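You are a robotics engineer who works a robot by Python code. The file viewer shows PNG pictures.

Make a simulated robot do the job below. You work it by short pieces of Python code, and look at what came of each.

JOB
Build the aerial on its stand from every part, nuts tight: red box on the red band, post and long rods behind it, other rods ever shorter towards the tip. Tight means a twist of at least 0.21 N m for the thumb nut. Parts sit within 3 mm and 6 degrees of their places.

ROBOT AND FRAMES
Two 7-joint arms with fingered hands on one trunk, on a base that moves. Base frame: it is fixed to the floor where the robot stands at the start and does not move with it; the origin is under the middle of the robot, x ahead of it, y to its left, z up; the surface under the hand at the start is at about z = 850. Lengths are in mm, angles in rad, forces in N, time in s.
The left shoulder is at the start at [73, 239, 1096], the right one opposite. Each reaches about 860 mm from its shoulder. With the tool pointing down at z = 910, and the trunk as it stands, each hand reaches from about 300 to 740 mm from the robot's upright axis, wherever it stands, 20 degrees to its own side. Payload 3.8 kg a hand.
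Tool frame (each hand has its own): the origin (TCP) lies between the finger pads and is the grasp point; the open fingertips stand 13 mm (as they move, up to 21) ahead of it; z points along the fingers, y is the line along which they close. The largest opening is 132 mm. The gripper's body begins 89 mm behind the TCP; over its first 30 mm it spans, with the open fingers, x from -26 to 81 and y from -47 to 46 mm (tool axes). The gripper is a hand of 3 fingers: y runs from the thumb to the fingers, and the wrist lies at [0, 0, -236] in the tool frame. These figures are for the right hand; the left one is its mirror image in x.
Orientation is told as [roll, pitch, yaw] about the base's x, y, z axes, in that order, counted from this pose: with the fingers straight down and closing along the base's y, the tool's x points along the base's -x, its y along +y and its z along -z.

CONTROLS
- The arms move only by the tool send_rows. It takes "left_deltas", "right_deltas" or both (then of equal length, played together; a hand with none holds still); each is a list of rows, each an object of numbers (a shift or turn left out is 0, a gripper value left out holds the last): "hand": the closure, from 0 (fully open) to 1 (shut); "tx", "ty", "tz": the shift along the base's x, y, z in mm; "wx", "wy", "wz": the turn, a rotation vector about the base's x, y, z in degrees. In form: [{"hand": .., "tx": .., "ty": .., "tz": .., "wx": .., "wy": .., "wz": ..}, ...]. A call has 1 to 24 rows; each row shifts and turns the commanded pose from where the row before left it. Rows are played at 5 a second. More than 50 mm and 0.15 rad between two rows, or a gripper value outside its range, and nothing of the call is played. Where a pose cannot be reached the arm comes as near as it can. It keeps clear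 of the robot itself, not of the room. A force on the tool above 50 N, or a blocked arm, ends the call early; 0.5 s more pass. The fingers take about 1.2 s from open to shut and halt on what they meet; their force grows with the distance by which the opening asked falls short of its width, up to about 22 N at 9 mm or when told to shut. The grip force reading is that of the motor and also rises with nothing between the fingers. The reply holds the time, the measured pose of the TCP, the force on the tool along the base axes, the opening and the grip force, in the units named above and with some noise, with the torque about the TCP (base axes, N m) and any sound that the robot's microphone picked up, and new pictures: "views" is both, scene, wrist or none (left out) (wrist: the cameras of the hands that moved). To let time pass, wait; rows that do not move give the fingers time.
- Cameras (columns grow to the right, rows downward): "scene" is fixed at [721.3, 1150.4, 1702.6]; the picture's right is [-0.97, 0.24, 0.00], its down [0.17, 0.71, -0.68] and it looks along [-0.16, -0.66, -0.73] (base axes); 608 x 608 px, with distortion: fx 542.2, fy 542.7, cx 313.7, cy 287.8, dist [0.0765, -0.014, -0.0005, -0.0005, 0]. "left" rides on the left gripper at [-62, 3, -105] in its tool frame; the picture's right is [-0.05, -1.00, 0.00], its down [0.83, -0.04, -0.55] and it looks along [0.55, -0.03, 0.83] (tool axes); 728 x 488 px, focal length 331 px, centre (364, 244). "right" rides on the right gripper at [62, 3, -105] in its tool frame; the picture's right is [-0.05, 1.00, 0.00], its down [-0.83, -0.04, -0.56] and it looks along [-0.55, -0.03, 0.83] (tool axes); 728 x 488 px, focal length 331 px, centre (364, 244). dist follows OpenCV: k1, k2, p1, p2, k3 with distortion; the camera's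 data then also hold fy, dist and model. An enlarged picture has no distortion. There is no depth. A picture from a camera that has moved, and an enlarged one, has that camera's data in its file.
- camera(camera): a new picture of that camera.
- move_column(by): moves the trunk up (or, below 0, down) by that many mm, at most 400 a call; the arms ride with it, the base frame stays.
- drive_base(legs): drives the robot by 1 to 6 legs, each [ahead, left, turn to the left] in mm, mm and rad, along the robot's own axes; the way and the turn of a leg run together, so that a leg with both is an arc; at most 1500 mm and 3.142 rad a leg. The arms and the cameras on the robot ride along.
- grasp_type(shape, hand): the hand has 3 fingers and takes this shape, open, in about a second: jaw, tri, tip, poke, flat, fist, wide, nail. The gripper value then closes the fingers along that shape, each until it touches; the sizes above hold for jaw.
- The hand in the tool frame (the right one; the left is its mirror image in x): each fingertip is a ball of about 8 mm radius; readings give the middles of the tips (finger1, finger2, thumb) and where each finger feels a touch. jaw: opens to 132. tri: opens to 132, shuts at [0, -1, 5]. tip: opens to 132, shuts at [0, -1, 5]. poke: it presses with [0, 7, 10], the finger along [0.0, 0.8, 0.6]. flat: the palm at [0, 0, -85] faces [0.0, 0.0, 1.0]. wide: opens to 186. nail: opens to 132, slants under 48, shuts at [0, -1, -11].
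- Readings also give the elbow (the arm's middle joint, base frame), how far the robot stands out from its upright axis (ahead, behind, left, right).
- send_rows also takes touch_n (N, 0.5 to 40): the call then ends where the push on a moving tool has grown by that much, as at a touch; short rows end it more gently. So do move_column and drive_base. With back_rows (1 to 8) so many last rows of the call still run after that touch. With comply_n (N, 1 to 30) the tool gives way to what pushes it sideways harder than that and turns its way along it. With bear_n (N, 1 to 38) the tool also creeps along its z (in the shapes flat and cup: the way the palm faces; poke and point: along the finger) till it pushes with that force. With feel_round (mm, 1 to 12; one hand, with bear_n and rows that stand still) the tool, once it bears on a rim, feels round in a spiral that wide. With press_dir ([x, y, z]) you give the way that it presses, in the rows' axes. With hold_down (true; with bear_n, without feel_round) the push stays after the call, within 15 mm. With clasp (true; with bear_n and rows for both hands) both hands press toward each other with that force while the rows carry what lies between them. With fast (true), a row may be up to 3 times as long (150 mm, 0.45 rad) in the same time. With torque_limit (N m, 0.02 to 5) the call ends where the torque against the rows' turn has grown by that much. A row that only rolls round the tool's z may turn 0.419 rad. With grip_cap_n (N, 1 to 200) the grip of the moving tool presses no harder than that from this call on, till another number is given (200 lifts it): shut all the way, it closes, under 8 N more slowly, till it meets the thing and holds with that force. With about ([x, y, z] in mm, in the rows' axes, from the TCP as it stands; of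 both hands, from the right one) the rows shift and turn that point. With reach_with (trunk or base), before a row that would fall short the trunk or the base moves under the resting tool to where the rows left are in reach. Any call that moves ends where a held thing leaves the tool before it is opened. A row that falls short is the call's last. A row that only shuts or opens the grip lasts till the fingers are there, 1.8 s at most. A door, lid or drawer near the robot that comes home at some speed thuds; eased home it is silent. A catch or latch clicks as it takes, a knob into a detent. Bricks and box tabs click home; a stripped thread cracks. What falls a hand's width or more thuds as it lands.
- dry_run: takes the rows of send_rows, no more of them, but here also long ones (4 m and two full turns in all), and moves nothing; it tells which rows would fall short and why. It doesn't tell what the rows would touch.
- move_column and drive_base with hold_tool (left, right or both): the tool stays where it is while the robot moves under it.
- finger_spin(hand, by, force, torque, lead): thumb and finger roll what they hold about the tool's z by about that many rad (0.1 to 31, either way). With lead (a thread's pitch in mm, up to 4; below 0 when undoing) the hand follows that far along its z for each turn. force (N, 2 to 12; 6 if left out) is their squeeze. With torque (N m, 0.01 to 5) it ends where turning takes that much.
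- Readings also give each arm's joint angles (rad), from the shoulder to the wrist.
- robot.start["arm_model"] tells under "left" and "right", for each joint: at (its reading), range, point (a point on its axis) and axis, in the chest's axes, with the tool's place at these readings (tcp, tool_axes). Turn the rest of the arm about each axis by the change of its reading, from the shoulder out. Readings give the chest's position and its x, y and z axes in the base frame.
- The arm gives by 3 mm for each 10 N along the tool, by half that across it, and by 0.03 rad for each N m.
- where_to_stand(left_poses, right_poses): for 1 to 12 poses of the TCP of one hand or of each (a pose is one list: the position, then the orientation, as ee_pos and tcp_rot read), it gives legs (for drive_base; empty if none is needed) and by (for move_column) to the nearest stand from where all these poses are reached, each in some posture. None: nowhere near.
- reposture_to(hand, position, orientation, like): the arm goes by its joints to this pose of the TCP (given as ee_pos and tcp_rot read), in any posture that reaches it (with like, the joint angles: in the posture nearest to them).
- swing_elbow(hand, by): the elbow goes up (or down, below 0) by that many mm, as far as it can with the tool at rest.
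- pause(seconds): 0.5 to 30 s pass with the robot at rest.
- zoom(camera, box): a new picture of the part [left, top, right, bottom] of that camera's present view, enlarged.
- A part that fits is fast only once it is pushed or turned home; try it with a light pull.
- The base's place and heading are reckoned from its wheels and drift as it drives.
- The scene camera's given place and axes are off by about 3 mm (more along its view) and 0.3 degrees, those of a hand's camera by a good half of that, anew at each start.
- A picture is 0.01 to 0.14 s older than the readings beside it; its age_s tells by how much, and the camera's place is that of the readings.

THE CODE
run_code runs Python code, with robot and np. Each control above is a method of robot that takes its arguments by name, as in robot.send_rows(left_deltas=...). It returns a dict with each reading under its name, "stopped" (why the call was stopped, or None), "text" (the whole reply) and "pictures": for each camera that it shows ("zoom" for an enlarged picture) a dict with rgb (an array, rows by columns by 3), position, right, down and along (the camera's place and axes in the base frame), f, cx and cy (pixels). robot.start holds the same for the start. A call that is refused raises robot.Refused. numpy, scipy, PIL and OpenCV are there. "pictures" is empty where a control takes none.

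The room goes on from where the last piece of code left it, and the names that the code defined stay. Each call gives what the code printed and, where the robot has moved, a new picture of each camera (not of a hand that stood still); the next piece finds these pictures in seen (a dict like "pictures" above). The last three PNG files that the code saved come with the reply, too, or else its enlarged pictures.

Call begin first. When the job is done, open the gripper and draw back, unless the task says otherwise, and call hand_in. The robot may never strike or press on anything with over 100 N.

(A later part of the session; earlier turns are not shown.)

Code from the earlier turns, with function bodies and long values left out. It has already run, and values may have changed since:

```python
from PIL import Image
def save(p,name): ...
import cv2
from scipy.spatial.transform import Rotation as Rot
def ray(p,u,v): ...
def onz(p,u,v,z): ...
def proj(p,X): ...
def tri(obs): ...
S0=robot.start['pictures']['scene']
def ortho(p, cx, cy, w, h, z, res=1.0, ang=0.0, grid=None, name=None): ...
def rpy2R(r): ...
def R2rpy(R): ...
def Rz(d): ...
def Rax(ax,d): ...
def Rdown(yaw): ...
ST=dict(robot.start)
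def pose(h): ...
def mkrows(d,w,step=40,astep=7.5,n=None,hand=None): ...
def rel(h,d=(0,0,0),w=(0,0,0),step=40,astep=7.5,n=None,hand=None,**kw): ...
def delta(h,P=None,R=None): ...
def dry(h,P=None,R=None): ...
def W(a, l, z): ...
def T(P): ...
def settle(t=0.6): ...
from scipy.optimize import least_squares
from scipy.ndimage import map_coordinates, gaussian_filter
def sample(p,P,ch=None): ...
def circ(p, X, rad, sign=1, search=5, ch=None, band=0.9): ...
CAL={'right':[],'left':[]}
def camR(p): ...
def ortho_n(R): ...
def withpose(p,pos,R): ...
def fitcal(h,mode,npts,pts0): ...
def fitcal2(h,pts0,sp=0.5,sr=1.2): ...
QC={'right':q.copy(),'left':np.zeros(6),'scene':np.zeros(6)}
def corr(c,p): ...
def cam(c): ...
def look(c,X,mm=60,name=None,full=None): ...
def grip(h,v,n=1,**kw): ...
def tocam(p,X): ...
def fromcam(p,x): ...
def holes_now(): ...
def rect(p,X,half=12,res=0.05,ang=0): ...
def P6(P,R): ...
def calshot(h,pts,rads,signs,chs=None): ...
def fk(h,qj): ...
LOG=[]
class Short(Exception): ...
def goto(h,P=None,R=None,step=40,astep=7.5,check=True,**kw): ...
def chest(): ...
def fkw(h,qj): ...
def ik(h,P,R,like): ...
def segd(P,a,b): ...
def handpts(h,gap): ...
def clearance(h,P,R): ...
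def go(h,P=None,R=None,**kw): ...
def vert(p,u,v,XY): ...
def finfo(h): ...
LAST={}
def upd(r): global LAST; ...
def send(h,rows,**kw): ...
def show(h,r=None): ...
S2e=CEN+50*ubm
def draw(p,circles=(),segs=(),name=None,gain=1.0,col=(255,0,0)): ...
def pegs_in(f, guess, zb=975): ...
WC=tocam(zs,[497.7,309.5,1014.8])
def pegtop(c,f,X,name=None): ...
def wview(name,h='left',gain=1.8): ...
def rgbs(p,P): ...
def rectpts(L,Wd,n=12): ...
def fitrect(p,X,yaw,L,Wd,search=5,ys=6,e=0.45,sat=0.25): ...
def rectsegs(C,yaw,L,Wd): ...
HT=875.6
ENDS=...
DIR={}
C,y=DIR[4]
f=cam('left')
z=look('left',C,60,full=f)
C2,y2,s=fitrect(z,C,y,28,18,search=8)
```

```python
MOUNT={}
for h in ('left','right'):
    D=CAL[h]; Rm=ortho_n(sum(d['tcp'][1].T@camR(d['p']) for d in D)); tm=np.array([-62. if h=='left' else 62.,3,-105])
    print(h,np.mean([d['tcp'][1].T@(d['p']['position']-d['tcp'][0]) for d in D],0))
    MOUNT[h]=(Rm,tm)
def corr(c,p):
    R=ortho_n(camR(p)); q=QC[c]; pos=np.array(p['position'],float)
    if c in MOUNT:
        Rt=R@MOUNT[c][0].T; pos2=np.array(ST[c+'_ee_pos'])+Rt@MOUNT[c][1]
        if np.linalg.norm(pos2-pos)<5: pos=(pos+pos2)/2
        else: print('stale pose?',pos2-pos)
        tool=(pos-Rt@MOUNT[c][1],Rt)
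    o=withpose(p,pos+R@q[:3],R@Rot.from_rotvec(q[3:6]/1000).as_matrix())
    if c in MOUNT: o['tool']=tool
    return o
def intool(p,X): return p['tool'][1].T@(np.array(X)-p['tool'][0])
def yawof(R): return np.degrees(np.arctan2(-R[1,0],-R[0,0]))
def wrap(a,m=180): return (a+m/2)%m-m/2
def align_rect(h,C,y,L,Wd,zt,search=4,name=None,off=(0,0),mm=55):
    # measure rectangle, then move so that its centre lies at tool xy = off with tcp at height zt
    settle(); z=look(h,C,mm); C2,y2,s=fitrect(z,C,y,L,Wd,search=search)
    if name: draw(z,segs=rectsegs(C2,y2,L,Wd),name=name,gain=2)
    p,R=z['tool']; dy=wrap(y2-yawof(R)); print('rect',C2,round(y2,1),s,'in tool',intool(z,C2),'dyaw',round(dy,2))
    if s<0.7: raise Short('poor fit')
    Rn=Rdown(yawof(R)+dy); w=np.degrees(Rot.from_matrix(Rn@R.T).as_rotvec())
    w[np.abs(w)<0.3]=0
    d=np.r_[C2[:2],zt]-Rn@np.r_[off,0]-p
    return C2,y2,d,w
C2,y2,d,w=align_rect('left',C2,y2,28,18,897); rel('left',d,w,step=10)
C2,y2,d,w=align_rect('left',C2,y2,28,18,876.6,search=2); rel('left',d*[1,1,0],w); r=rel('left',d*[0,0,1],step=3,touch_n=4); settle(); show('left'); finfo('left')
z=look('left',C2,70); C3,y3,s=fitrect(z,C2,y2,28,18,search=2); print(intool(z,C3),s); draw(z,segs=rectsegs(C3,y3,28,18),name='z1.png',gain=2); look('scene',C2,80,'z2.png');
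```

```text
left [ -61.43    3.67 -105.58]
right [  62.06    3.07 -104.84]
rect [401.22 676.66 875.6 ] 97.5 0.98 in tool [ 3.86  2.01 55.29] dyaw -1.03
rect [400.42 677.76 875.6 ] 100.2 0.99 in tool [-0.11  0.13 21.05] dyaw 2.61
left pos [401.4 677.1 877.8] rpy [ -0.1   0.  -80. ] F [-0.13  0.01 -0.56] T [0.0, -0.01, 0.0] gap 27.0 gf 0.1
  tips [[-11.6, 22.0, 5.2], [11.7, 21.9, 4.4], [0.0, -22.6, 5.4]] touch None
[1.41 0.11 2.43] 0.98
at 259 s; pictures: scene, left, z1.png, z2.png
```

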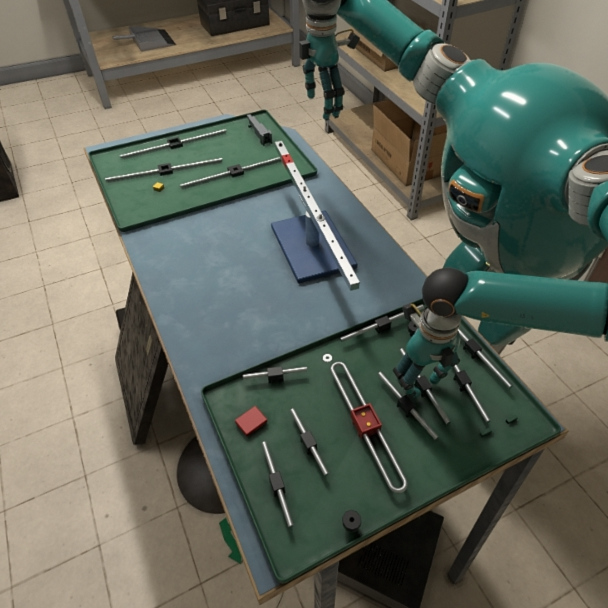

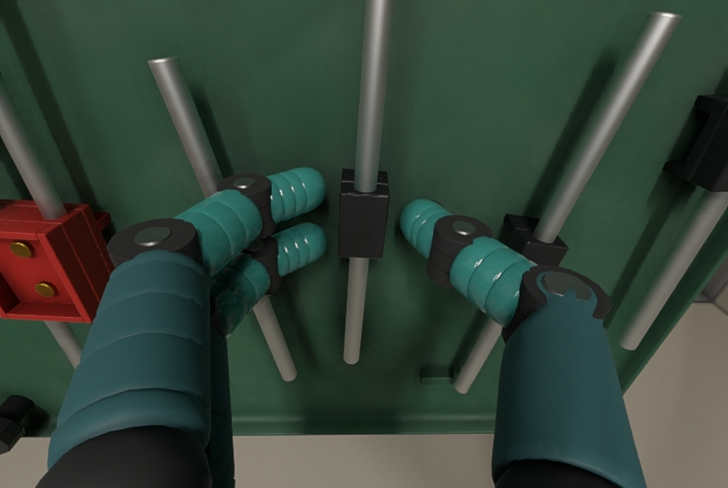

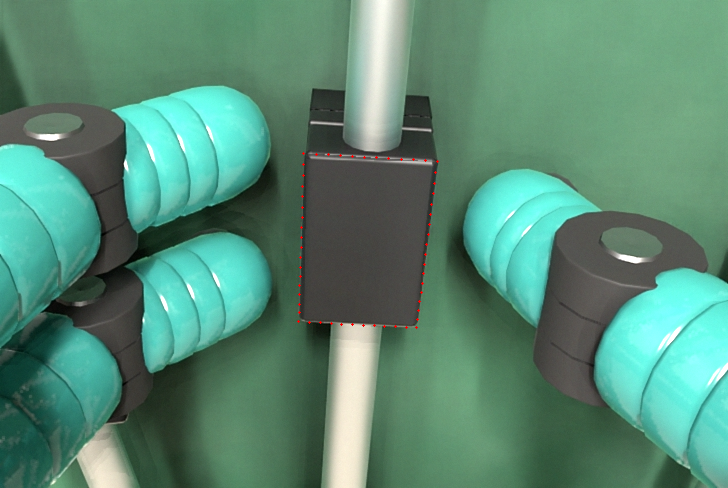

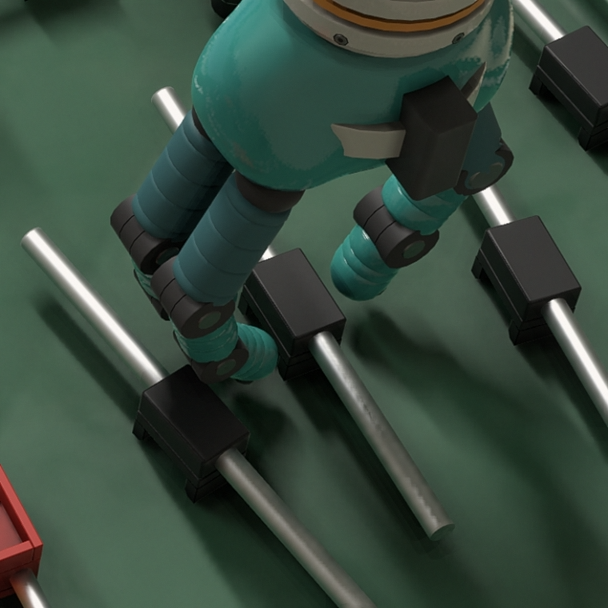

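```python
def rodline(p,C,yaw,ss,rad=4.0,search=4,lat=0.0):
    # centre offsets of a rod (axis through C at height C[2]) at distances ss along it
    u=Rz(yaw)@[1,0,0]; n=Rz(yaw)@[0,1,0]; t=np.arange(-search-rad-2,search+rad+2,0.1); S=[];O=[]
    for s in ss:
        P=np.array(C)+u*s+n*lat+t[:,None,None]*n+np.linspace(-1.5,1.5,5)[None,:,None]*u
        uv=proj(p,P.reshape(-1,3)); Hh,Ww=p['rgb'].shape[:2]
        if uv.min()<1 or uv[:,0].max()>Ww-2 or uv[:,1].max()>Hh-2: continue
        I=rgbs(p,P).mean(1); D=np.linalg.norm(np.gradient(gaussian_filter(I,(2,0)),axis=0),axis=1)
        v=(np.array(C)+u*s)-p['position']; v=v-u*(v@u); k=int(round(rad*np.linalg.norm(v)/abs(v[2])/0.1))
        sc=np.sqrt(D[:-2*k]*D[2*k:]); j=sc.argmax(); S.append(s);O.append(t[j+k])
    S=np.array(S);O=np.array(O)
    r=least_squares(lambda q:q[0]+q[1]*S-O,[np.median(O),0],loss='cauchy',f_scale=0.15)
    return r.x[0],yaw+np.degrees(np.arctan(r.x[1])),round(float(np.median(np.abs(r.fun))),2),len(S)
RS=[s*k for s in (-1,1) for k in (20,25,30,35,40,45,50,55)]
def hubpose(h,C,y,search=4,name=None,L=27.7,Wd=17.7,dz=4.7,rad=4.0):
    f=cam(h); z=look(h,C,55,full=f); C2,y2,s=fitrect(z,C,y,L,Wd,search=search,sat=0.6,e=0.35)
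    zr=look(h,C2,130,full=f); o,y3,e,n=rodline(zr,C2-[0,0,dz],y2,RS,rad)
    if e>0.3: print('rod line poor',e); y3=y2
    C2,_,s=fitrect(z,C2,y3,L,Wd,search=0.5,ys=0,sat=0.6,e=0.35)
    if name: draw(z,segs=rectsegs(C2,y3,L,Wd),name=name,gain=2)
    print('hub',C2,round(y2,1),round(y3,2),'score',s,'rod off',round(o,2),e,n,'in tool',intool(z,C2),'dyaw',round(wrap(y3-yawof(z['tool'][1])),2))
    return C2,y3,z,s
def step_to(h,z,C,y,zt,off=(0,0)):
    p,R=z['tool']; dy=wrap(y-yawof(R)); Rn=Rdown(yawof(R)+dy); w=np.degrees(Rot.from_matrix(Rn@R.T).as_rotvec()); w[np.abs(w)<0.3]=0
    return np.r_[C[:2],zt]-Rn@np.r_[off,0]-p,w
C2,y2,z,s=hubpose('left',C3,y3,2)
d,w=step_to('left',z,C2,y2,876.6); print(d,w); rel('left',d,w,n=2); settle()
C2,y2,z,s=hubpose('left',C2,y2,2)
grip('left',1.0); settle(); show('left'); finfo('left')
C2,y2,z,s=hubpose('left',C2,y2,2,'z1.png'); HUBC=tocam(z,C2)
rel('left',(0,0,40),step=8); settle(); show('left'); finfo('left')
C2,y2,z,s=hubpose('left',fromcam(cam('left'),HUBC),y2,2,'z2.png')
```

```text
hub [400.32 677.96 875.6 ] 99.3 98.71 score 0.76 rod off -0.12 0.02 15 in tool [ 1.33 -0.01  2.43] dyaw -1.23
[-0.25  1.31 -1.43] [ 0.    0.   -1.23]
hub [400.52 676.96 875.6 ] 99.3 98.83 score 0.8 rod off -0.15 0.02 15 in tool [-0.94  0.32 -0.22] dyaw -0.02
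left pos [399.9 678.6 874.9] rpy [ -0.1  -0.1 -81.2] F [-0.01 -0.09  0.19] T [0.01, 0.0, 0.0] gap 14.7 gf 21.5
  tips [[-11.9, 14.6, 4.9], [11.8, 14.9, 5.5], [-0.1, -14.0, 3.4]] touch [[-11.8, 9.8, 4.9], [11.5, 10.9, 4.9], [-1.0, -7.8, 3.8]]
hub [401.32 677.36 875.6 ] 99.4 98.9 score 0.82 rod off 0.53 0.01 15 in tool [-0.62  1.18 -0.32] dyaw 0.04
left pos [400.5 679.1 915.7] rpy [ -0.1  -0.1 -81.2] F [-0.19  0.13 -0.58] T [-0.01, -0.03, -0.02] gap 14.7 gf 21.9
  tips [[-11.9, 14.6, 4.9], [11.8, 14.9, 5.5], [-0.1, -14.0, 3.4]] touch [[-12.7, 10.2, 4.9], [12.0, 10.6, 5.0], [0.4, -7.9, 4.5]]
hub [401.92 677.83 915.88] 97.4 98.78 score 0.83 rod off 0.3 0.02 15 in tool [-0.8   1.05 -0.32] dyaw 0.06
at 264 s; pictures: scene, left, z1.png, z2.png
```

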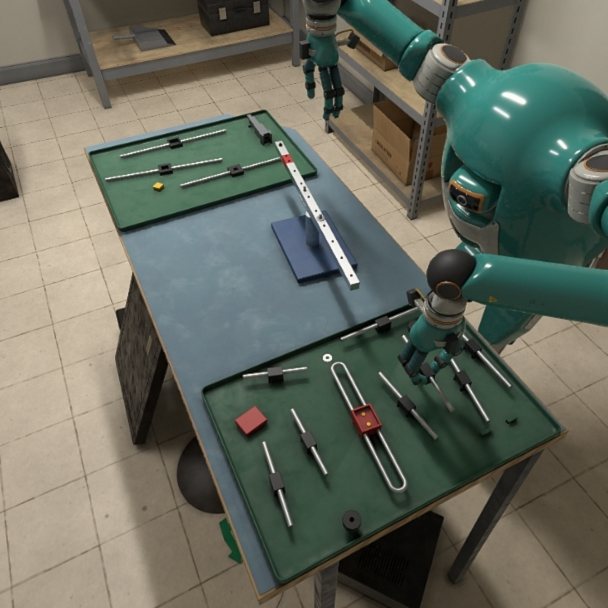

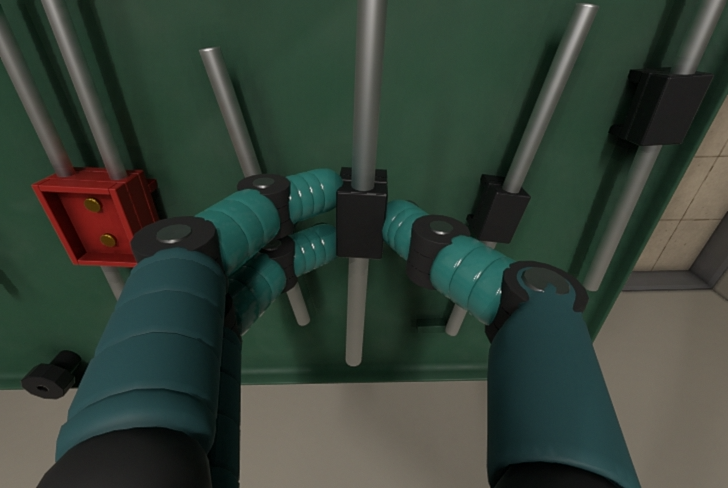

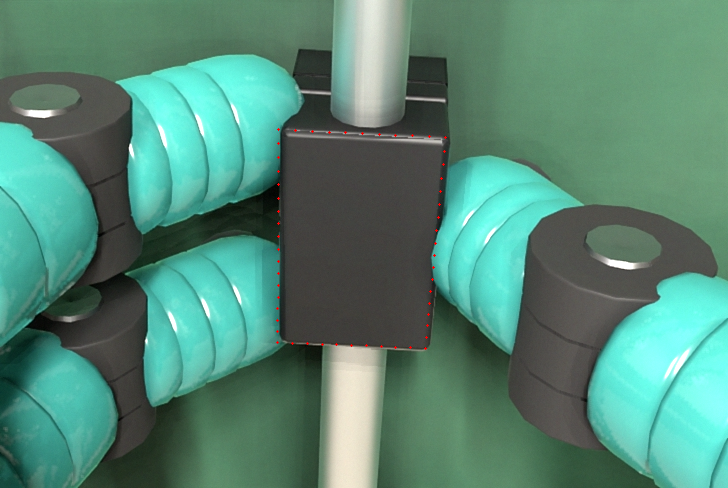

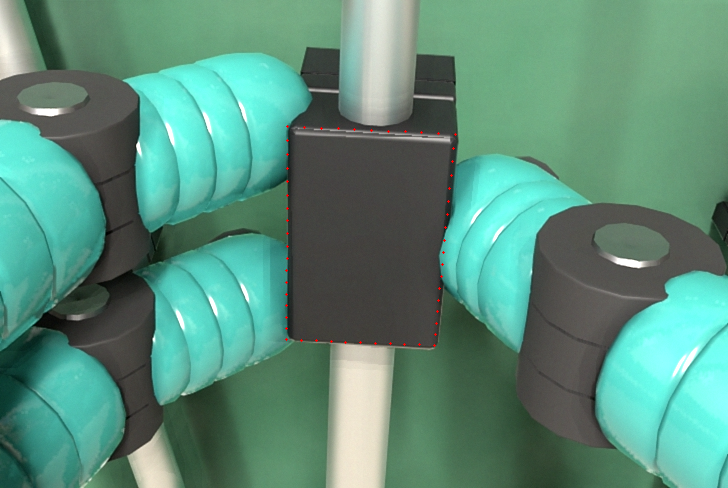

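```python
from scipy.spatial import ConvexHull
PEGS={1:-125,2:-75,3:-25,4:25,5:75,6:125,7:175,8:225}
BM=dict(c=np.array([503.6,258.6,974.7]),yaw=95.2)   # centre of the boom's top between the holes
def bpt(s,dz=0,lat=0,B=None):
    B=B or BM; return B['c']+Rz(B['yaw'])@np.array([s,lat,dz])
def pegsil(p,X,r=2.5,h1=2.0,h2=4.8,r2=0.85):
    th=np.linspace(0,2*np.pi,32,endpoint=False); U=np.stack([np.cos(th),np.sin(th),0*th],-1)
    P=np.vstack([X+U*r,X+U*r+[0,0,h1],X+U*r2+[0,0,h2]]); uv=proj(p,P); hv=uv[ConvexHull(uv).vertices]
    hv=np.vstack([hv,hv[:1]]); L=np.r_[0,np.cumsum(np.linalg.norm(np.diff(hv,axis=0),axis=1))]; t=np.linspace(0,L[-1],48,endpoint=False)
    E=np.stack([np.interp(t,L,hv[:,0]),np.interp(t,L,hv[:,1])],-1); Tn=np.roll(E,-1,0)-np.roll(E,1,0); N=np.stack([Tn[:,1],-Tn[:,0]],-1); N/=np.linalg.norm(N,axis=1)[:,None]
    if ((E-E.mean(0))*N).sum()<0: N=-N
    return E,N
def findpeg(z,X,search=8,**kw):
    E,N=pegsil(z,X,**kw); ppm=z['f']/((X-z['position'])@z['along'])
    g=np.log(gaussian_filter(z['rgb'].astype(float).mean(2),1.0)+8); sh=np.zeros(2)
    for rng,st,e in ((search*ppm,0.25*ppm,0.45*ppm),(0.5*ppm,0.04*ppm,0.2*ppm)):
        a=np.arange(-rng,rng+1e-6,st); G=sh+np.stack(np.meshgrid(a,a),-1).reshape(-1,2)
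        def S(Q): 
            Z=G[:,None,:]+Q[None]; return map_coordinates(g,[Z[...,1],Z[...,0]],order=1,mode='nearest')
        d=S(E+e*N)-S(E-e*N); sc=np.tanh(d/0.6).mean(1); k=sc.argmax(); sh=G[k]; frac=float((d[k]>0.2).mean())
    return proj(z,X)+sh,float(sc[k]),frac,E+sh
def locboom(h,pegs,search=8,name=None,update=True,zprior=1.0):
    f=cam(h); obs=[]; tiles=[]
    for k in pegs:
        s=PEGS[k]; X=bpt(s); uv=proj(f,X)
        if not(8<uv[0]<720 and 8<uv[1]<480): continue
        z=look(h,X,35,full=f); uvm,sc,fr,E=findpeg(z,X,search)
        im=np.clip(z['rgb']*1.3,0,255).astype(np.uint8).copy()
        for u,v in E: cv2.circle(im,(int(round(u)),int(round(v))),1,(255,0,0) if fr>0.85 else (255,255,0),-1)
        u0=int(np.clip(uvm[0]-90,0,728-180));v0=int(np.clip(uvm[1]-90,0,488-180)); tiles.append(im[v0:v0+180,u0:u0+180])
        if fr>0.85: obs.append((k,z,uvm))
    if name and tiles: Image.fromarray(np.hstack(tiles)).save(name)
    if len(obs)<2: raise Short('too few pegs %s'%[o[0] for o in obs])
    def res(q):
        B=dict(c=q[:3],yaw=q[3]); o=[]
        for k,z,uv in obs:
            X=bpt(PEGS[k],B=B); o+=list((proj(z,X)-uv)*((X-z['position'])@z['along'])/z['f'])
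        return np.r_[o,(q[2]-974.7)*0.1/zprior]
    s=least_squares(res,np.r_[BM['c'],BM['yaw']],loss='soft_l1',f_scale=0.2)
    print('boom',[o[0] for o in obs],s.x,'res',np.round(s.fun[:-1],2))
    B=dict(c=s.x[:3],yaw=s.x[3])
    if update: BM.update(B)
    return B,f
HUBT=intool(z,C2)
def boxsegs(C,yaw,L,Wd,Hh):
    a=rectsegs(C,yaw,L,Wd); b=rectsegs(C-[0,0,Hh],yaw,L,Wd); return a+b
draw(z,segs=boxsegs(C2,y2,27.7,17.7,22.4),name='z1.png',gain=2)
go('left',np.r_[pose('left')[0][:2],1055],step=25)
go('left',np.r_[bpt(25)[:2],1055],Rdown(BM['yaw']-90),step=30); settle(); print(ST['left_joint angles'])
B,f=locboom('left',[1,2,3,4,5,6,7,8],name='z2.png')
```

```text
[2.431, 0.459, -1.464, 1.244, 2.051, -1.611, 2.731]
boom [1, 2, 3, 6] [505.06 258.33 973.8   95.52] res [ 0.09  0.05 -0.06 -0.02 -0.05 -0.03  0.03  0.  ]
at 270 s; pictures: scene, left, z1.png, z2.png
```

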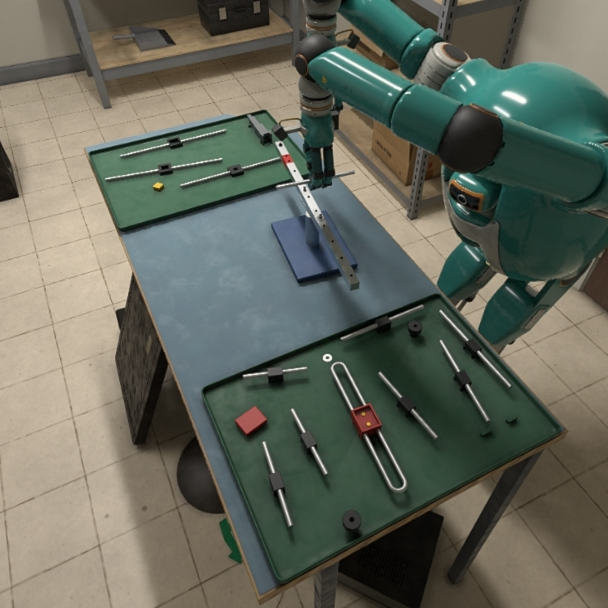

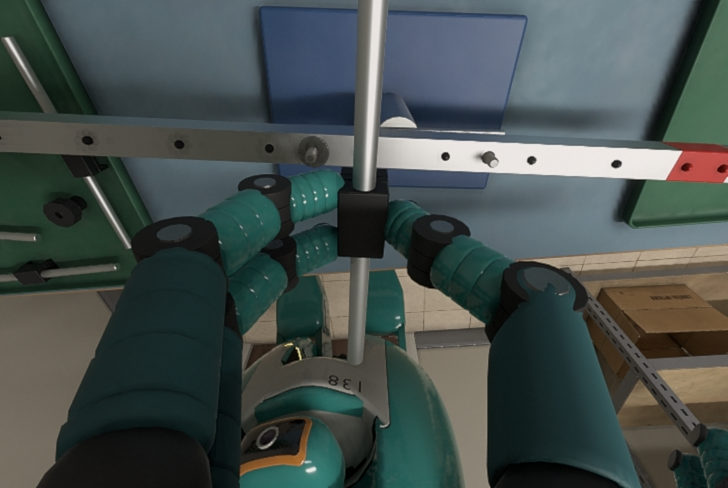

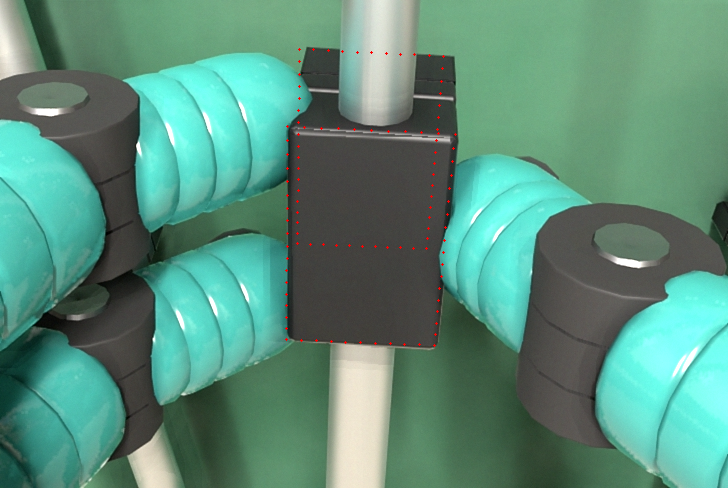

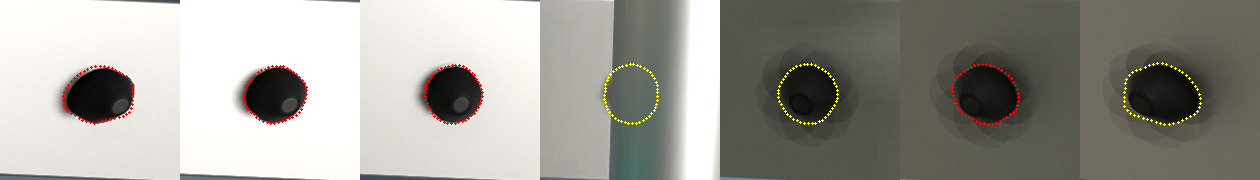

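```python
def edgescore(p,Pts,Nrm,e=0.35,sat=0.6):
    d=np.linalg.norm(rgbs(p,Pts+e*Nrm)-rgbs(p,Pts-e*Nrm),axis=-1); return np.tanh(d/sat)
def hubroll(z,C,y,L=27.7,Wd=17.7,Hh=22.4,name=None,lo=15.5):
    # returns the rotation of the box (columns: along rod, across, up)
    R0=Rz(y)
    if (z['position']-C)@R0[:,0]<0: R0=Rz(y+180)
    t=np.linspace(lo,Hh-0.7,10); best=(-1,)
    P=np.array([(L/2,s*Wd/2,-a) for s in (-1,1) for a in t]); N=np.array([(0,s,0) for s in (-1,1) for a in t],float)
    for ro in np.arange(-10,10.01,0.2):
        R=R0@Rax([1,0,0],ro); s=edgescore(z,C+P@R.T,N@R.T).mean()
        if s>best[0]: best=(s,ro,R)
    s,ro,R=best
    if name:
        K=[C+R@np.array([a*L/2,b*Wd/2,-c]) for c in (0,Hh) for a,b in ((1,1),(-1,1),(-1,-1),(1,-1))]
        draw(z,segs=[(K[i],K[(i+1)%4]) for i in range(4)]+[(K[0],K[4]),(K[3],K[7]),(K[4],K[7])],name=name,gain=2)
    print('roll',round(ro,1),round(s,2)); return R
def findpeg(z,X,search=8,**kw):
    E,N=pegsil(z,X,**kw); ppm=z['f']/((X-z['position'])@z['along'])
    g=np.log(gaussian_filter(z['rgb'].astype(float).mean(2),1.0)+8); sh=np.zeros(2)
    for rng,st,e in ((search*ppm,0.25*ppm,0.45*ppm),(0.5*ppm,0.04*ppm,0.2*ppm)):
        a=np.arange(-rng,rng+1e-6,st); G=sh+np.stack(np.meshgrid(a,a),-1).reshape(-1,2)
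        def S(Q): 
            Z=G[:,None,:]+Q[None]; return map_coordinates(g,[Z[...,1],Z[...,0]],order=1,mode='nearest')
        d=S(E+e*N)-S(E-e*N); sc=np.tanh(d/0.6).mean(1); k=sc.argmax(); sh=G[k]; frac=float((d[k]>0.07).mean())
    return proj(z,X)+sh,float(sc[k]),frac,E+sh
def inhand(h,HT_,name=None):
    f=cam(h); p,R=f['tool']; C,y,z,s=hubpose(h,p+R@HT_,yawof(R),1.5); Rb=hubroll(z,C,y,name=name); p,R=z['tool']
    return intool(z,C),R.T@Rb
HUBT,HUBR=inhand('left',HUBT,'z1.png'); print(HUBT,HUBR)
B,f=locboom('left',[1,2,3,5,6,7,8],name='z2.png')
def place_delta(f,PT,PR,Ctgt,yawtgt):
    # rows that bring the part (pose PT,PR in the tool) upright with its reference point at Ctgt
    p,R=f['tool']; Rp=R@PR; y=np.degrees(np.arctan2(Rp[1,0],Rp[0,0])); Rt=Rz(y+wrap(yawtgt-y)); Rn=Rt@PR.T
    return np.array(Ctgt)-Rn@PT-p, np.degrees(Rot.from_matrix(Rn@R.T).as_rotvec())
print(place_delta(f,HUBT,HUBR,bpt(25,14.5+60),BM['yaw']+90))
```

```text
hub [ 501.78  280.71 1055.34] 3.7 5.5 score 0.84 rod off -0.04 0.05 15 in tool [-0.72  0.16 -0.32] dyaw 0.33
roll -0.6 0.95
[-0.72  0.16 -0.32] [[-1.    0.01  0.  ]
 [ 0.01  1.    0.01]
 [-0.    0.01 -1.  ]]
boom [1, 2, 3, 5, 6, 7] [505.05 258.35 973.82  95.52] res [ 0.13  0.06 -0.07 -0.02 -0.08 -0.01 -0.   -0.03 -0.    0.    0.04  0.01]
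(array([ 0.86,  2.52, -7.02]), array([0.6 , 0.06, 0.03]))
at 270 s; pictures: z1.png, z2.png
```

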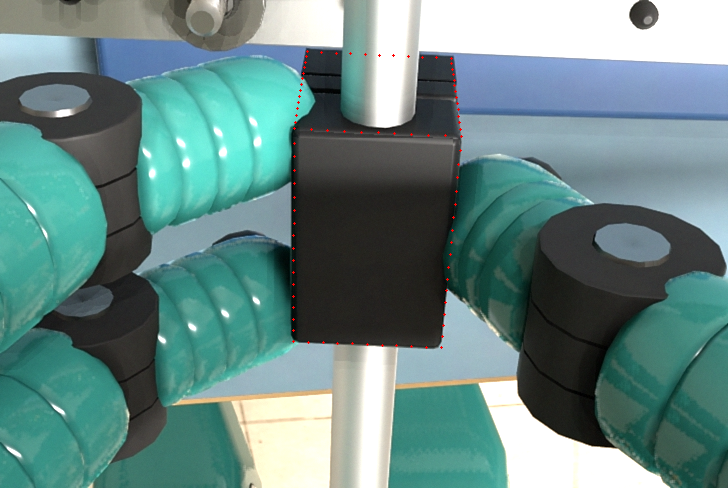

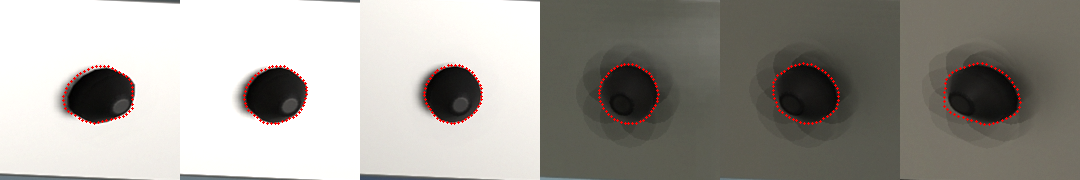

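```python
d,w=place_delta(f,HUBT,HUBR,bpt(25,14.5+12),BM['yaw']+90); print(d,w)
rel('left',d*[1,1,0]+[0,0,-10],w,step=10); r=rel('left',[0,0,d[2]+10],step=5,touch_n=4); settle(); show('left')
f=cam('left'); p,R=f['tool']; print(p+R@HUBT-bpt(25,14.5))
z=look('left',bpt(25,10),70); draw(z,segs=[(bpt(-10,0,9),bpt(70,0,9)),(bpt(-10,0,-9),bpt(70,0,-9))],circles=[(bpt(-25),2.5),(bpt(75),2.5)],name='z1.png',gain=1.5)
look('scene',bpt(25,10),80,'z2.png');
```

```text
[  0.86   2.52 -55.02] [0.6  0.06 0.03]
left pos [ 502.7  285.  1000.2] rpy [0.6 0.3 5. ] F [ 0.04 -0.07 -0.27] T [0.03, -0.01, 0.0] gap 14.0 gf 21.6
[ 0.49  1.44 12.83]
at 273 s; pictures: scene, left, z1.png, z2.png
```

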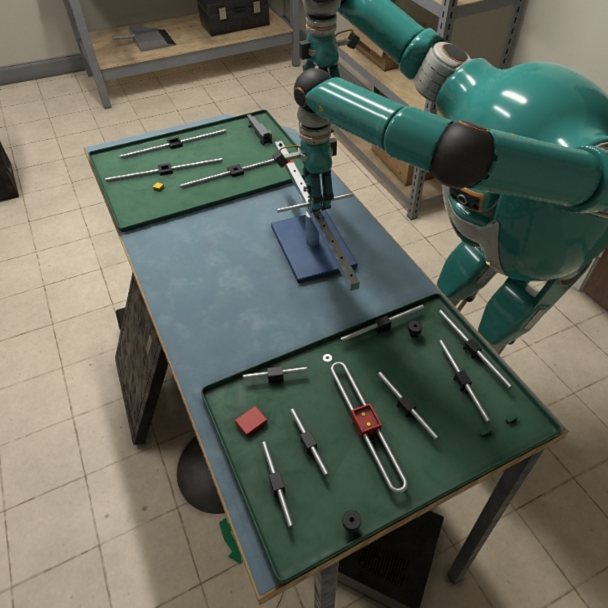

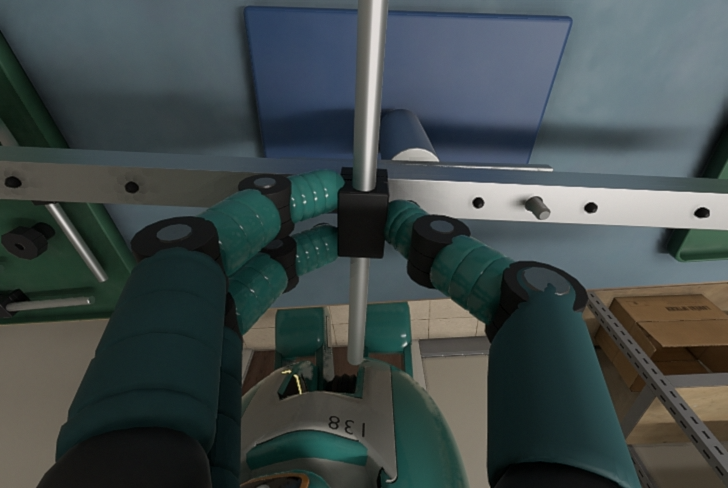

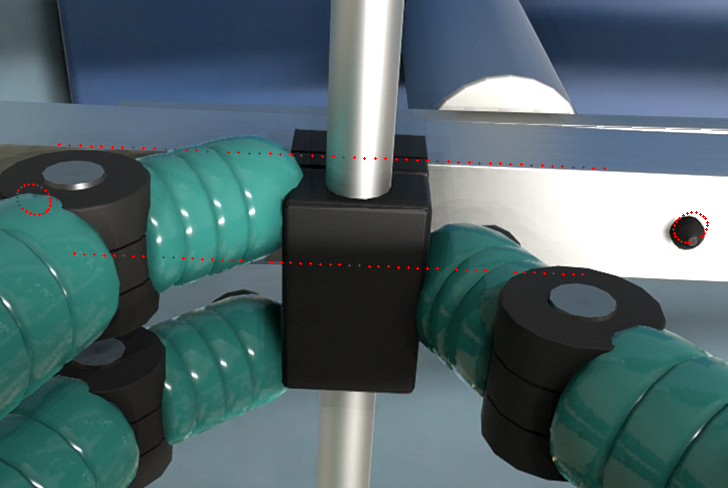

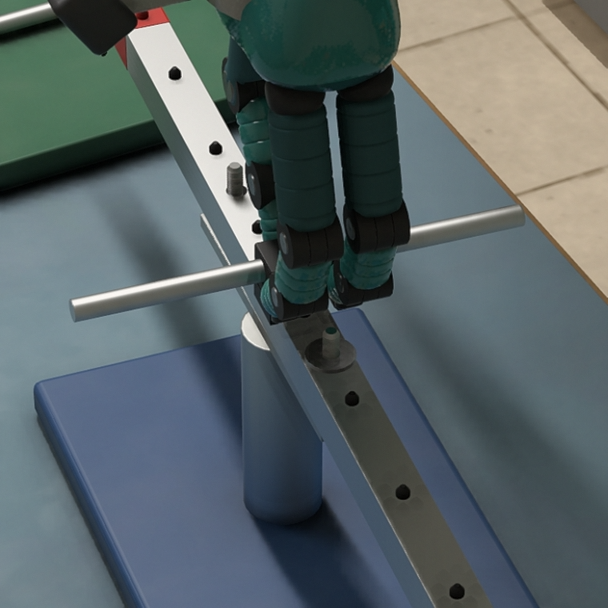

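```python
def trim(h,k,pegs,hover=12,tol=0.55,n=3):
    for i in range(n):
        B,f=locboom(h,pegs,search=3)
        d,w=place_delta(f,HUBT,HUBR,bpt(PEGS[k],14.5+hover),BM['yaw']+90); print('trim',d,w)
        w[np.abs(w)<0.6]=0
        if np.linalg.norm(d[:2])<tol and not w.any(): return d
        rel(h,d*[1,1,0],w,n=2); settle()
    return d
d=trim('left',4,[1,2,3,6,7])
z0=pose('left')[0][2]
r=rel('left',(0,0,-16),step=1,touch_n=5); show('left'); settle(); show('left'); finfo('left'); print(pose('left')[0][2]-z0, d)
look('scene',bpt(25,10),80,'z2.png');
```

```text
boom [1, 2, 3, 6, 7] [504.53 258.89 973.41  95.41] res [-0.01  0.05  0.06  0.02 -0.02 -0.1  -0.18  0.1   0.12 -0.06]
trim [-0.96 -0.89 -1.25] [ 0.07 -0.32  0.06]
boom [1, 2, 3, 6, 7] [505.99 257.88 973.75  95.48] res [ 0.05  0.07  0.03  0.01 -0.08 -0.07 -0.18  0.05  0.17 -0.06]
trim [ 0.17 -0.05 -1.15] [-0.01 -0.32  0.08]
STOPPED: stopped in row 16 (left hand): the force on the tool changed by as much as was asked; the commanded pose now l
left pos [501.4 284.1 987.5] rpy [0.6 0.3 5.2] F [ 0.1 -0.7  2.2] T [0.0, -0.01, 0.01] gap 14.0 gf 22.0
left pos [501.4 284.1 987.5] rpy [0.6 0.3 5.2] F [-0.14  0.36  0.69] T [-0.01, -0.05, 0.04] gap 14.0 gf 22.5
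  tips [[-11.9, 14.6, 4.9], [12.1, 15.5, 5.6], [0.1, -14.6, 4.2]] touch [[-11.5, 9.5, 4.4], [11.5, 9.5, 5.2], [-0.5, -9.2, 4.2]]
-12.799999999999955 [ 0.17 -0.05 -1.15]
at 279 s; pictures: scene, left, z2.png
```

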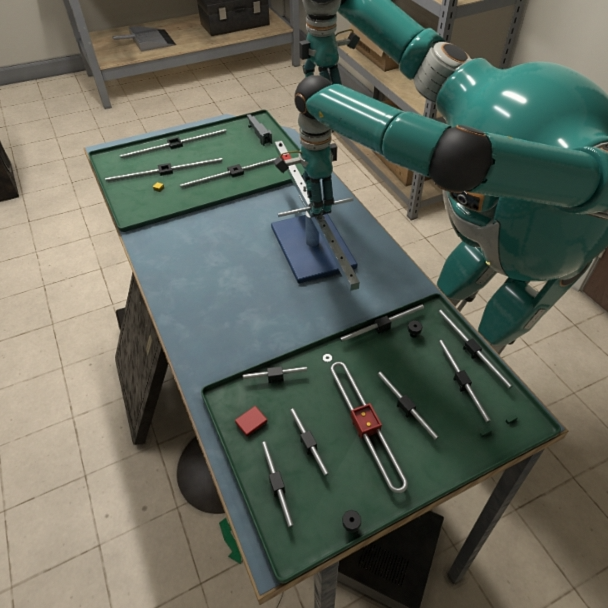

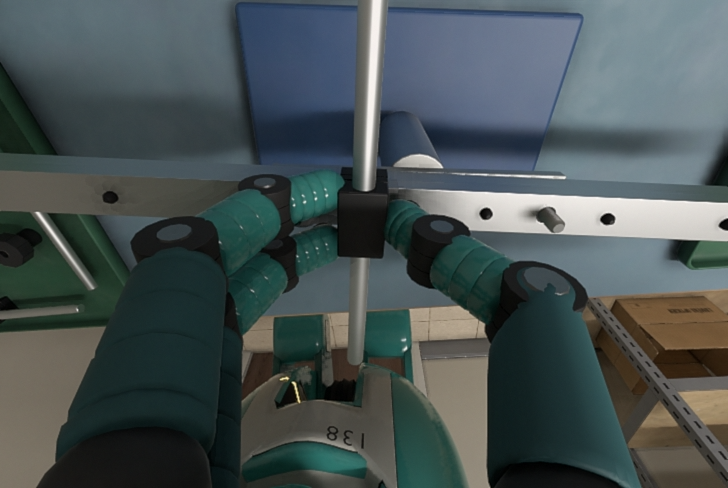

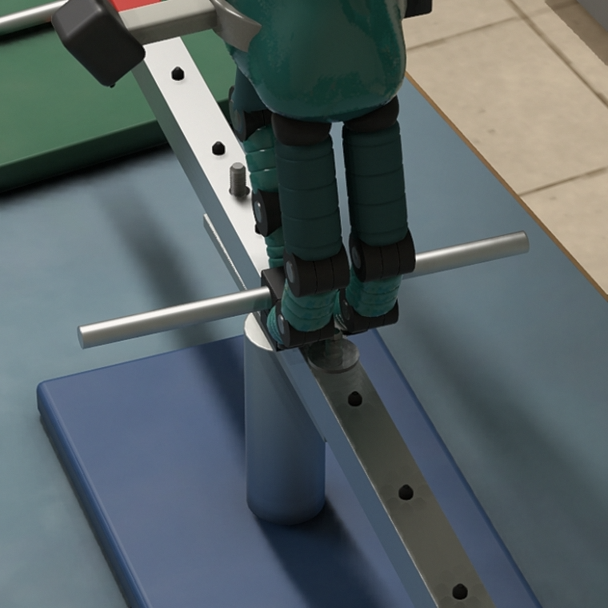

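```python
def gapto(h,k,pegs):
    global HUBT
    B,f=locboom(h,pegs,search=3,update=False); p,R=f['tool']; v=Rz(B['yaw']).T@(p+R@HUBT-bpt(PEGS[k],14.5,B=B)); print('hub vs seat (along,across,up)',v); return v
for i in range(7):
    r=send('left',[dict(tz=-0.5),dict(tz=-0.5),{},{},{}]); show('left')
    if r['left_mean force'][2]>15: break
finfo('left'); gapto('left',4,[2,3,6]); inhand('left',HUBT,'z1.png')
```

```text
left pos [501.4 284.5 987.4] rpy [0.6 0.2 5.1] F [-0.51 -0.97  2.51] T [-0.06, -0.02, 0.0] gap 14.0 gf 22.2
left pos [501.4 284.4 987.3] rpy [0.6 0.2 5.1] F [ 0.14 -0.56  4.48] T [-0.06, -0.05, 0.0] gap 14.0 gf 22.4
left pos [501.4 284.4 987.3] rpy [0.5 0.2 5.1] F [0.06 0.16 6.56] T [-0.08, -0.05, -0.01] gap 14.3 gf 22.2
left pos [501.4 284.3 987.2] rpy [0.3 0.2 5. ] F [0.08 0.21 8.37] T [-0.13, 0.0, 0.01] gap 14.4 gf 22.0
left pos [501.4 284.2 987.1] rpy [0.3 0.2 5. ] F [-0.12  0.52 10.  ] T [-0.14, -0.03, -0.02] gap 14.2 gf 21.8
left pos [501.4 284.1 987. ] rpy [0.3 0.2 5. ] F [-0.28  0.72 11.59] T [-0.14, 0.01, 0.03] gap 14.3 gf 22.1
left pos [501.4 284.1 987. ] rpy [0.1 0.1 5.2] F [-0.52  0.95 14.09] T [-0.12, -0.03, 0.0] gap 14.5 gf 22.9
  tips [[-11.9, 14.6, 4.9], [12.4, 15.2, 5.2], [0.4, -14.2, 3.0]] touch [[-11.6, 10.1, 4.3], [11.5, 9.9, 5.3], [-0.8, -10.7, 7.0]]
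boom [2, 3, 6] [505.23 258.87 972.65  95.44] res [ 0.    0.06  0.01 -0.07 -0.01  0.02]
hub vs seat (along,across,up) [0.11 0.29 0.44]
hub [502.06 284.54 987.59] 6.3 5.61 score 0.83 rod off -0.37 0.02 15 in tool [-0.28  0.9  -0.32] dyaw 0.49
roll -2.2 0.87
at 287 s; pictures: scene, z1.png
```

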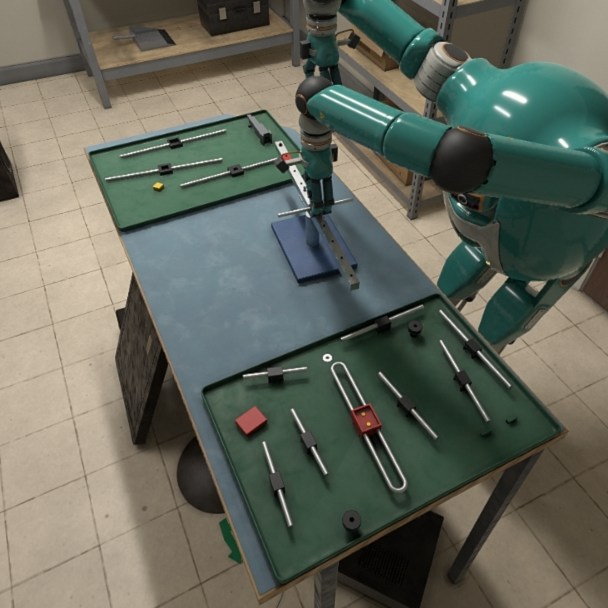

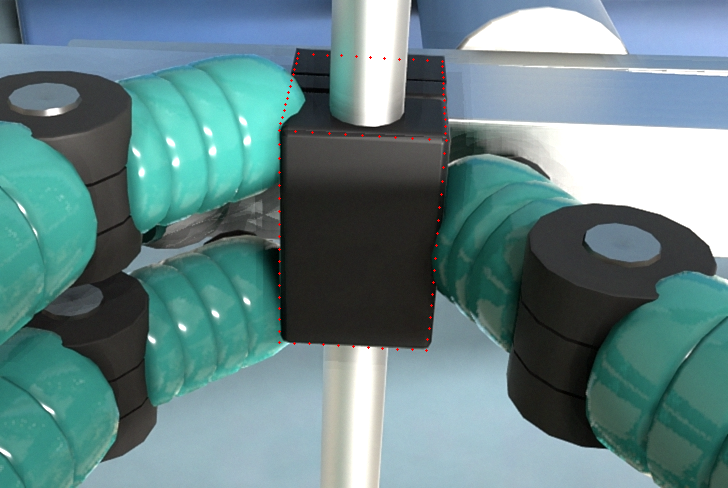

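```python
import re
for i,t in enumerate(LOG):
    for l in t.split('\n'):
        if re.search('sound|click|thud|crack|heard|micro',l): print(i,l)
print(len(LOG)); print(LOG[-1])
for i in range(6):
    r=send('left',[dict(tz=0.75),dict(tz=0.75),{},{},{}]); show('left')
gapto('left',4,[2,3,6]);
```

```text
61
time_s: 286.8
left_ee_pos: [501.4, 284.1, 987.0]
left_tcp_rot: [0.002, 0.002, 0.091]
left_contact_force: [-0.8, 1.3, 12.7]
left_mean force: [-0.52, 0.95, 14.09]
left_ft_torque: [-0.12, -0.03, 0.0]
left_finger_gap: 14.5
left_finger_force: 22.9
left_shape: jaw
left_fingertips: [[-11.9, 14.6, 4.9], [12.4, 15.2, 5.2], [0.4, -14.2, 3.0]]
left_touch: [[-11.6, 10.1, 4.3], [11.5, 9.9, 5.3], [-0.8, -10.7, 7.0]]
left_joint angles: [2.342, 0.457, -1.524, 1.344, 1.983, -1.489, 2.775]
left_elbow: [347.6, 540.0, 1234.6]
right_ee_pos: [440.3, 77.2, 1101.7]
right_tcp_rot: [0.005, -0.002, 0.225]
right_contact_force: [0.4, -0.5, 0.4]
right_mean force: [-0.05, 0.11, 0.07]
right_ft_torque: [-0.01, 0.0, 0.01]
right_finger_gap: 78.1
right_finger_force: 0.2
right_shape: jaw
right_fingertips: [[12.0, 46.8, 5.0], [-12.0, 47.7, 5.6], [-0.6, -49.5, 4.2]]
right_joint angles: [2.217, 1.679, -1.168, 2.105, 2.157, -1.857, -0.529]
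right_elbow: [331.3, -184.5, 1234.9]
left joints allow a turn about the tool's z of: [5.76, -0.698]
trunk travel left (down, up): [-406.0, 76.0]
robot x, y, heading: [26.3, 272.3, 0.233]
stands out: [555.0, 280.0, 300.0, 581.0]
chest position: [54.9, 277.1, 1106.3]
chest axes: [[0.8953, 0.213, -0.3912], [-0.2316, 0.9728, -0.0003], [0.3805, 0.0908, 0.9203]]
left pos [501.4 284.1 987. ] rpy [0.2 0.1 5.2] F [-0.59  0.35  9.76] T [-0.12, 0.0, -0.01] gap 14.4 gf 21.8
left pos [501.4 284.1 987.1] rpy [0.3 0.3 5.1] F [-0.02  0.08  7.56] T [-0.11, -0.05, 0.01] gap 14.4 gf 21.8
left pos [501.4 284.3 987.3] rpy [0.5 0.3 5.2] F [-0.48 -0.13  4.03] T [-0.03, -0.02, -0.01] gap 14.3 gf 22.4
left pos [501.4 284.4 987.4] rpy [0.6 0.3 5.2] F [ 0.29 -0.17  2.84] T [-0.06, -0.05, 0.0] gap 14.2 gf 22.4
left pos [502.  284.5 989.6] rpy [0.6 0.4 5. ] F [-0.12 -0.12  0.05] T [0.0, 0.01, 0.01] gap 14.1 gf 21.5
left pos [501.  283.9 990.2] rpy [0.7 0.3 5.2] F [-0.09 -0.15 -0.27] T [0.0, 0.01, 0.01] gap 14.1 gf 21.6
boom [2, 3, 6] [504.63 258.65 973.62  95.46] res [ 0.02  0.05 -0.02 -0.07 -0.    0.01]
hub vs seat (along,across,up) [0.58 0.16 3.13]
at 293 s; pictures: scene, 650_zoom.png, 651_zoom.png, 652_zoom.png
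```

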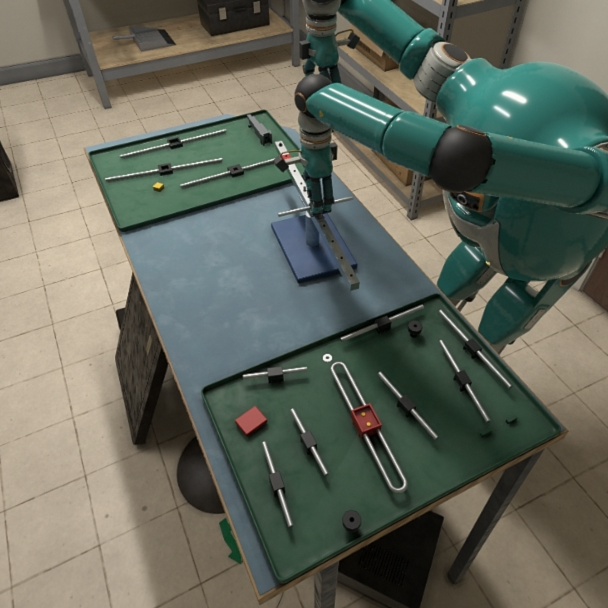

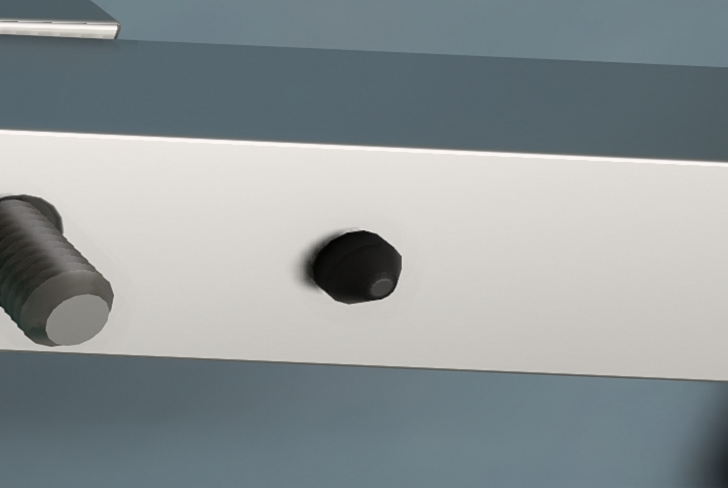

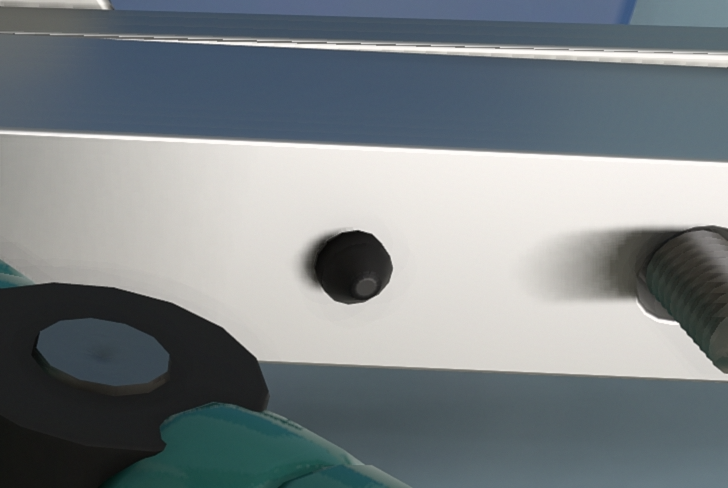

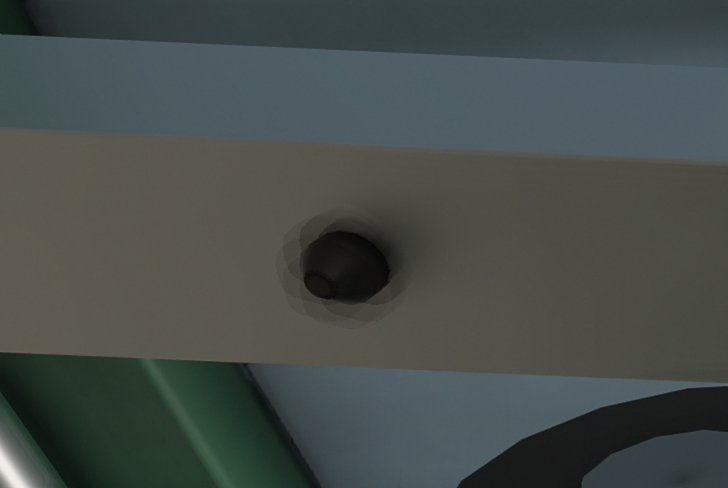

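```python
r=rel('left',(0,0,-4),step=0.5,touch_n=3); show('left'); rel('left',(0,0,0.6))
grip('left',0.82,2); settle(); show('left'); finfo('left')
rel('left',(0,0,25),step=5); settle()
B,f=locboom('left',[1,2,3,6,7],search=3)
C,y,z,s=hubpose('left',bpt(25,14.5),BM['yaw']+90,2,'z1.png'); print(Rz(BM['yaw']).T@(C-bpt(25,14.5)))
look('scene',bpt(25,10),60,'z2.png')
grip('left',1.0); settle(); show('left'); finfo('left')
```

```text
STOPPED: stopped in row 8 (left hand): the force on the tool changed by as much as was asked; the commanded pose now li
left pos [501.6 284.7 988.6] rpy [0.6 0.3 5.2] F [ 0.7 -0.8  1.1] T [-0.02, 0.01, 0.02] gap 14.1 gf 21.8
left pos [501.6 284.7 988.8] rpy [0.6 0.3 5.2] F [0.   0.18 0.66] T [0.0, -0.02, 0.0] gap 21.9 gf 0.0
  tips [[-12.8, 18.9, 4.9], [12.3, 17.7, 5.2], [-0.2, -18.4, 4.3]] touch None
boom [1, 2, 3, 6] [504.37 258.39 973.97  95.37] res [-0.03  0.06  0.05 -0.02 -0.02 -0.09 -0.01  0.04]
hub [501.83 283.98 988.47] 186.6 186.02 score 0.89 rod off 0.0 0.03 15 in tool [-1.32 -0.06 26.16] dyaw 1.03
[0.72 0.13 0.  ]
left pos [ 501.7  283.9 1014.8] rpy [0.7 0.4 5.2] F [ 0.   -0.18  0.16] T [0.0, 0.01, 0.04] gap 0.0 gf 21.4
  tips [[-11.8, 1.1, 4.1], [12.3, 1.2, 4.0], [0.6, -3.2, 1.5]] touch None
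at 302 s; pictures: scene, left, z1.png, z2.png
```

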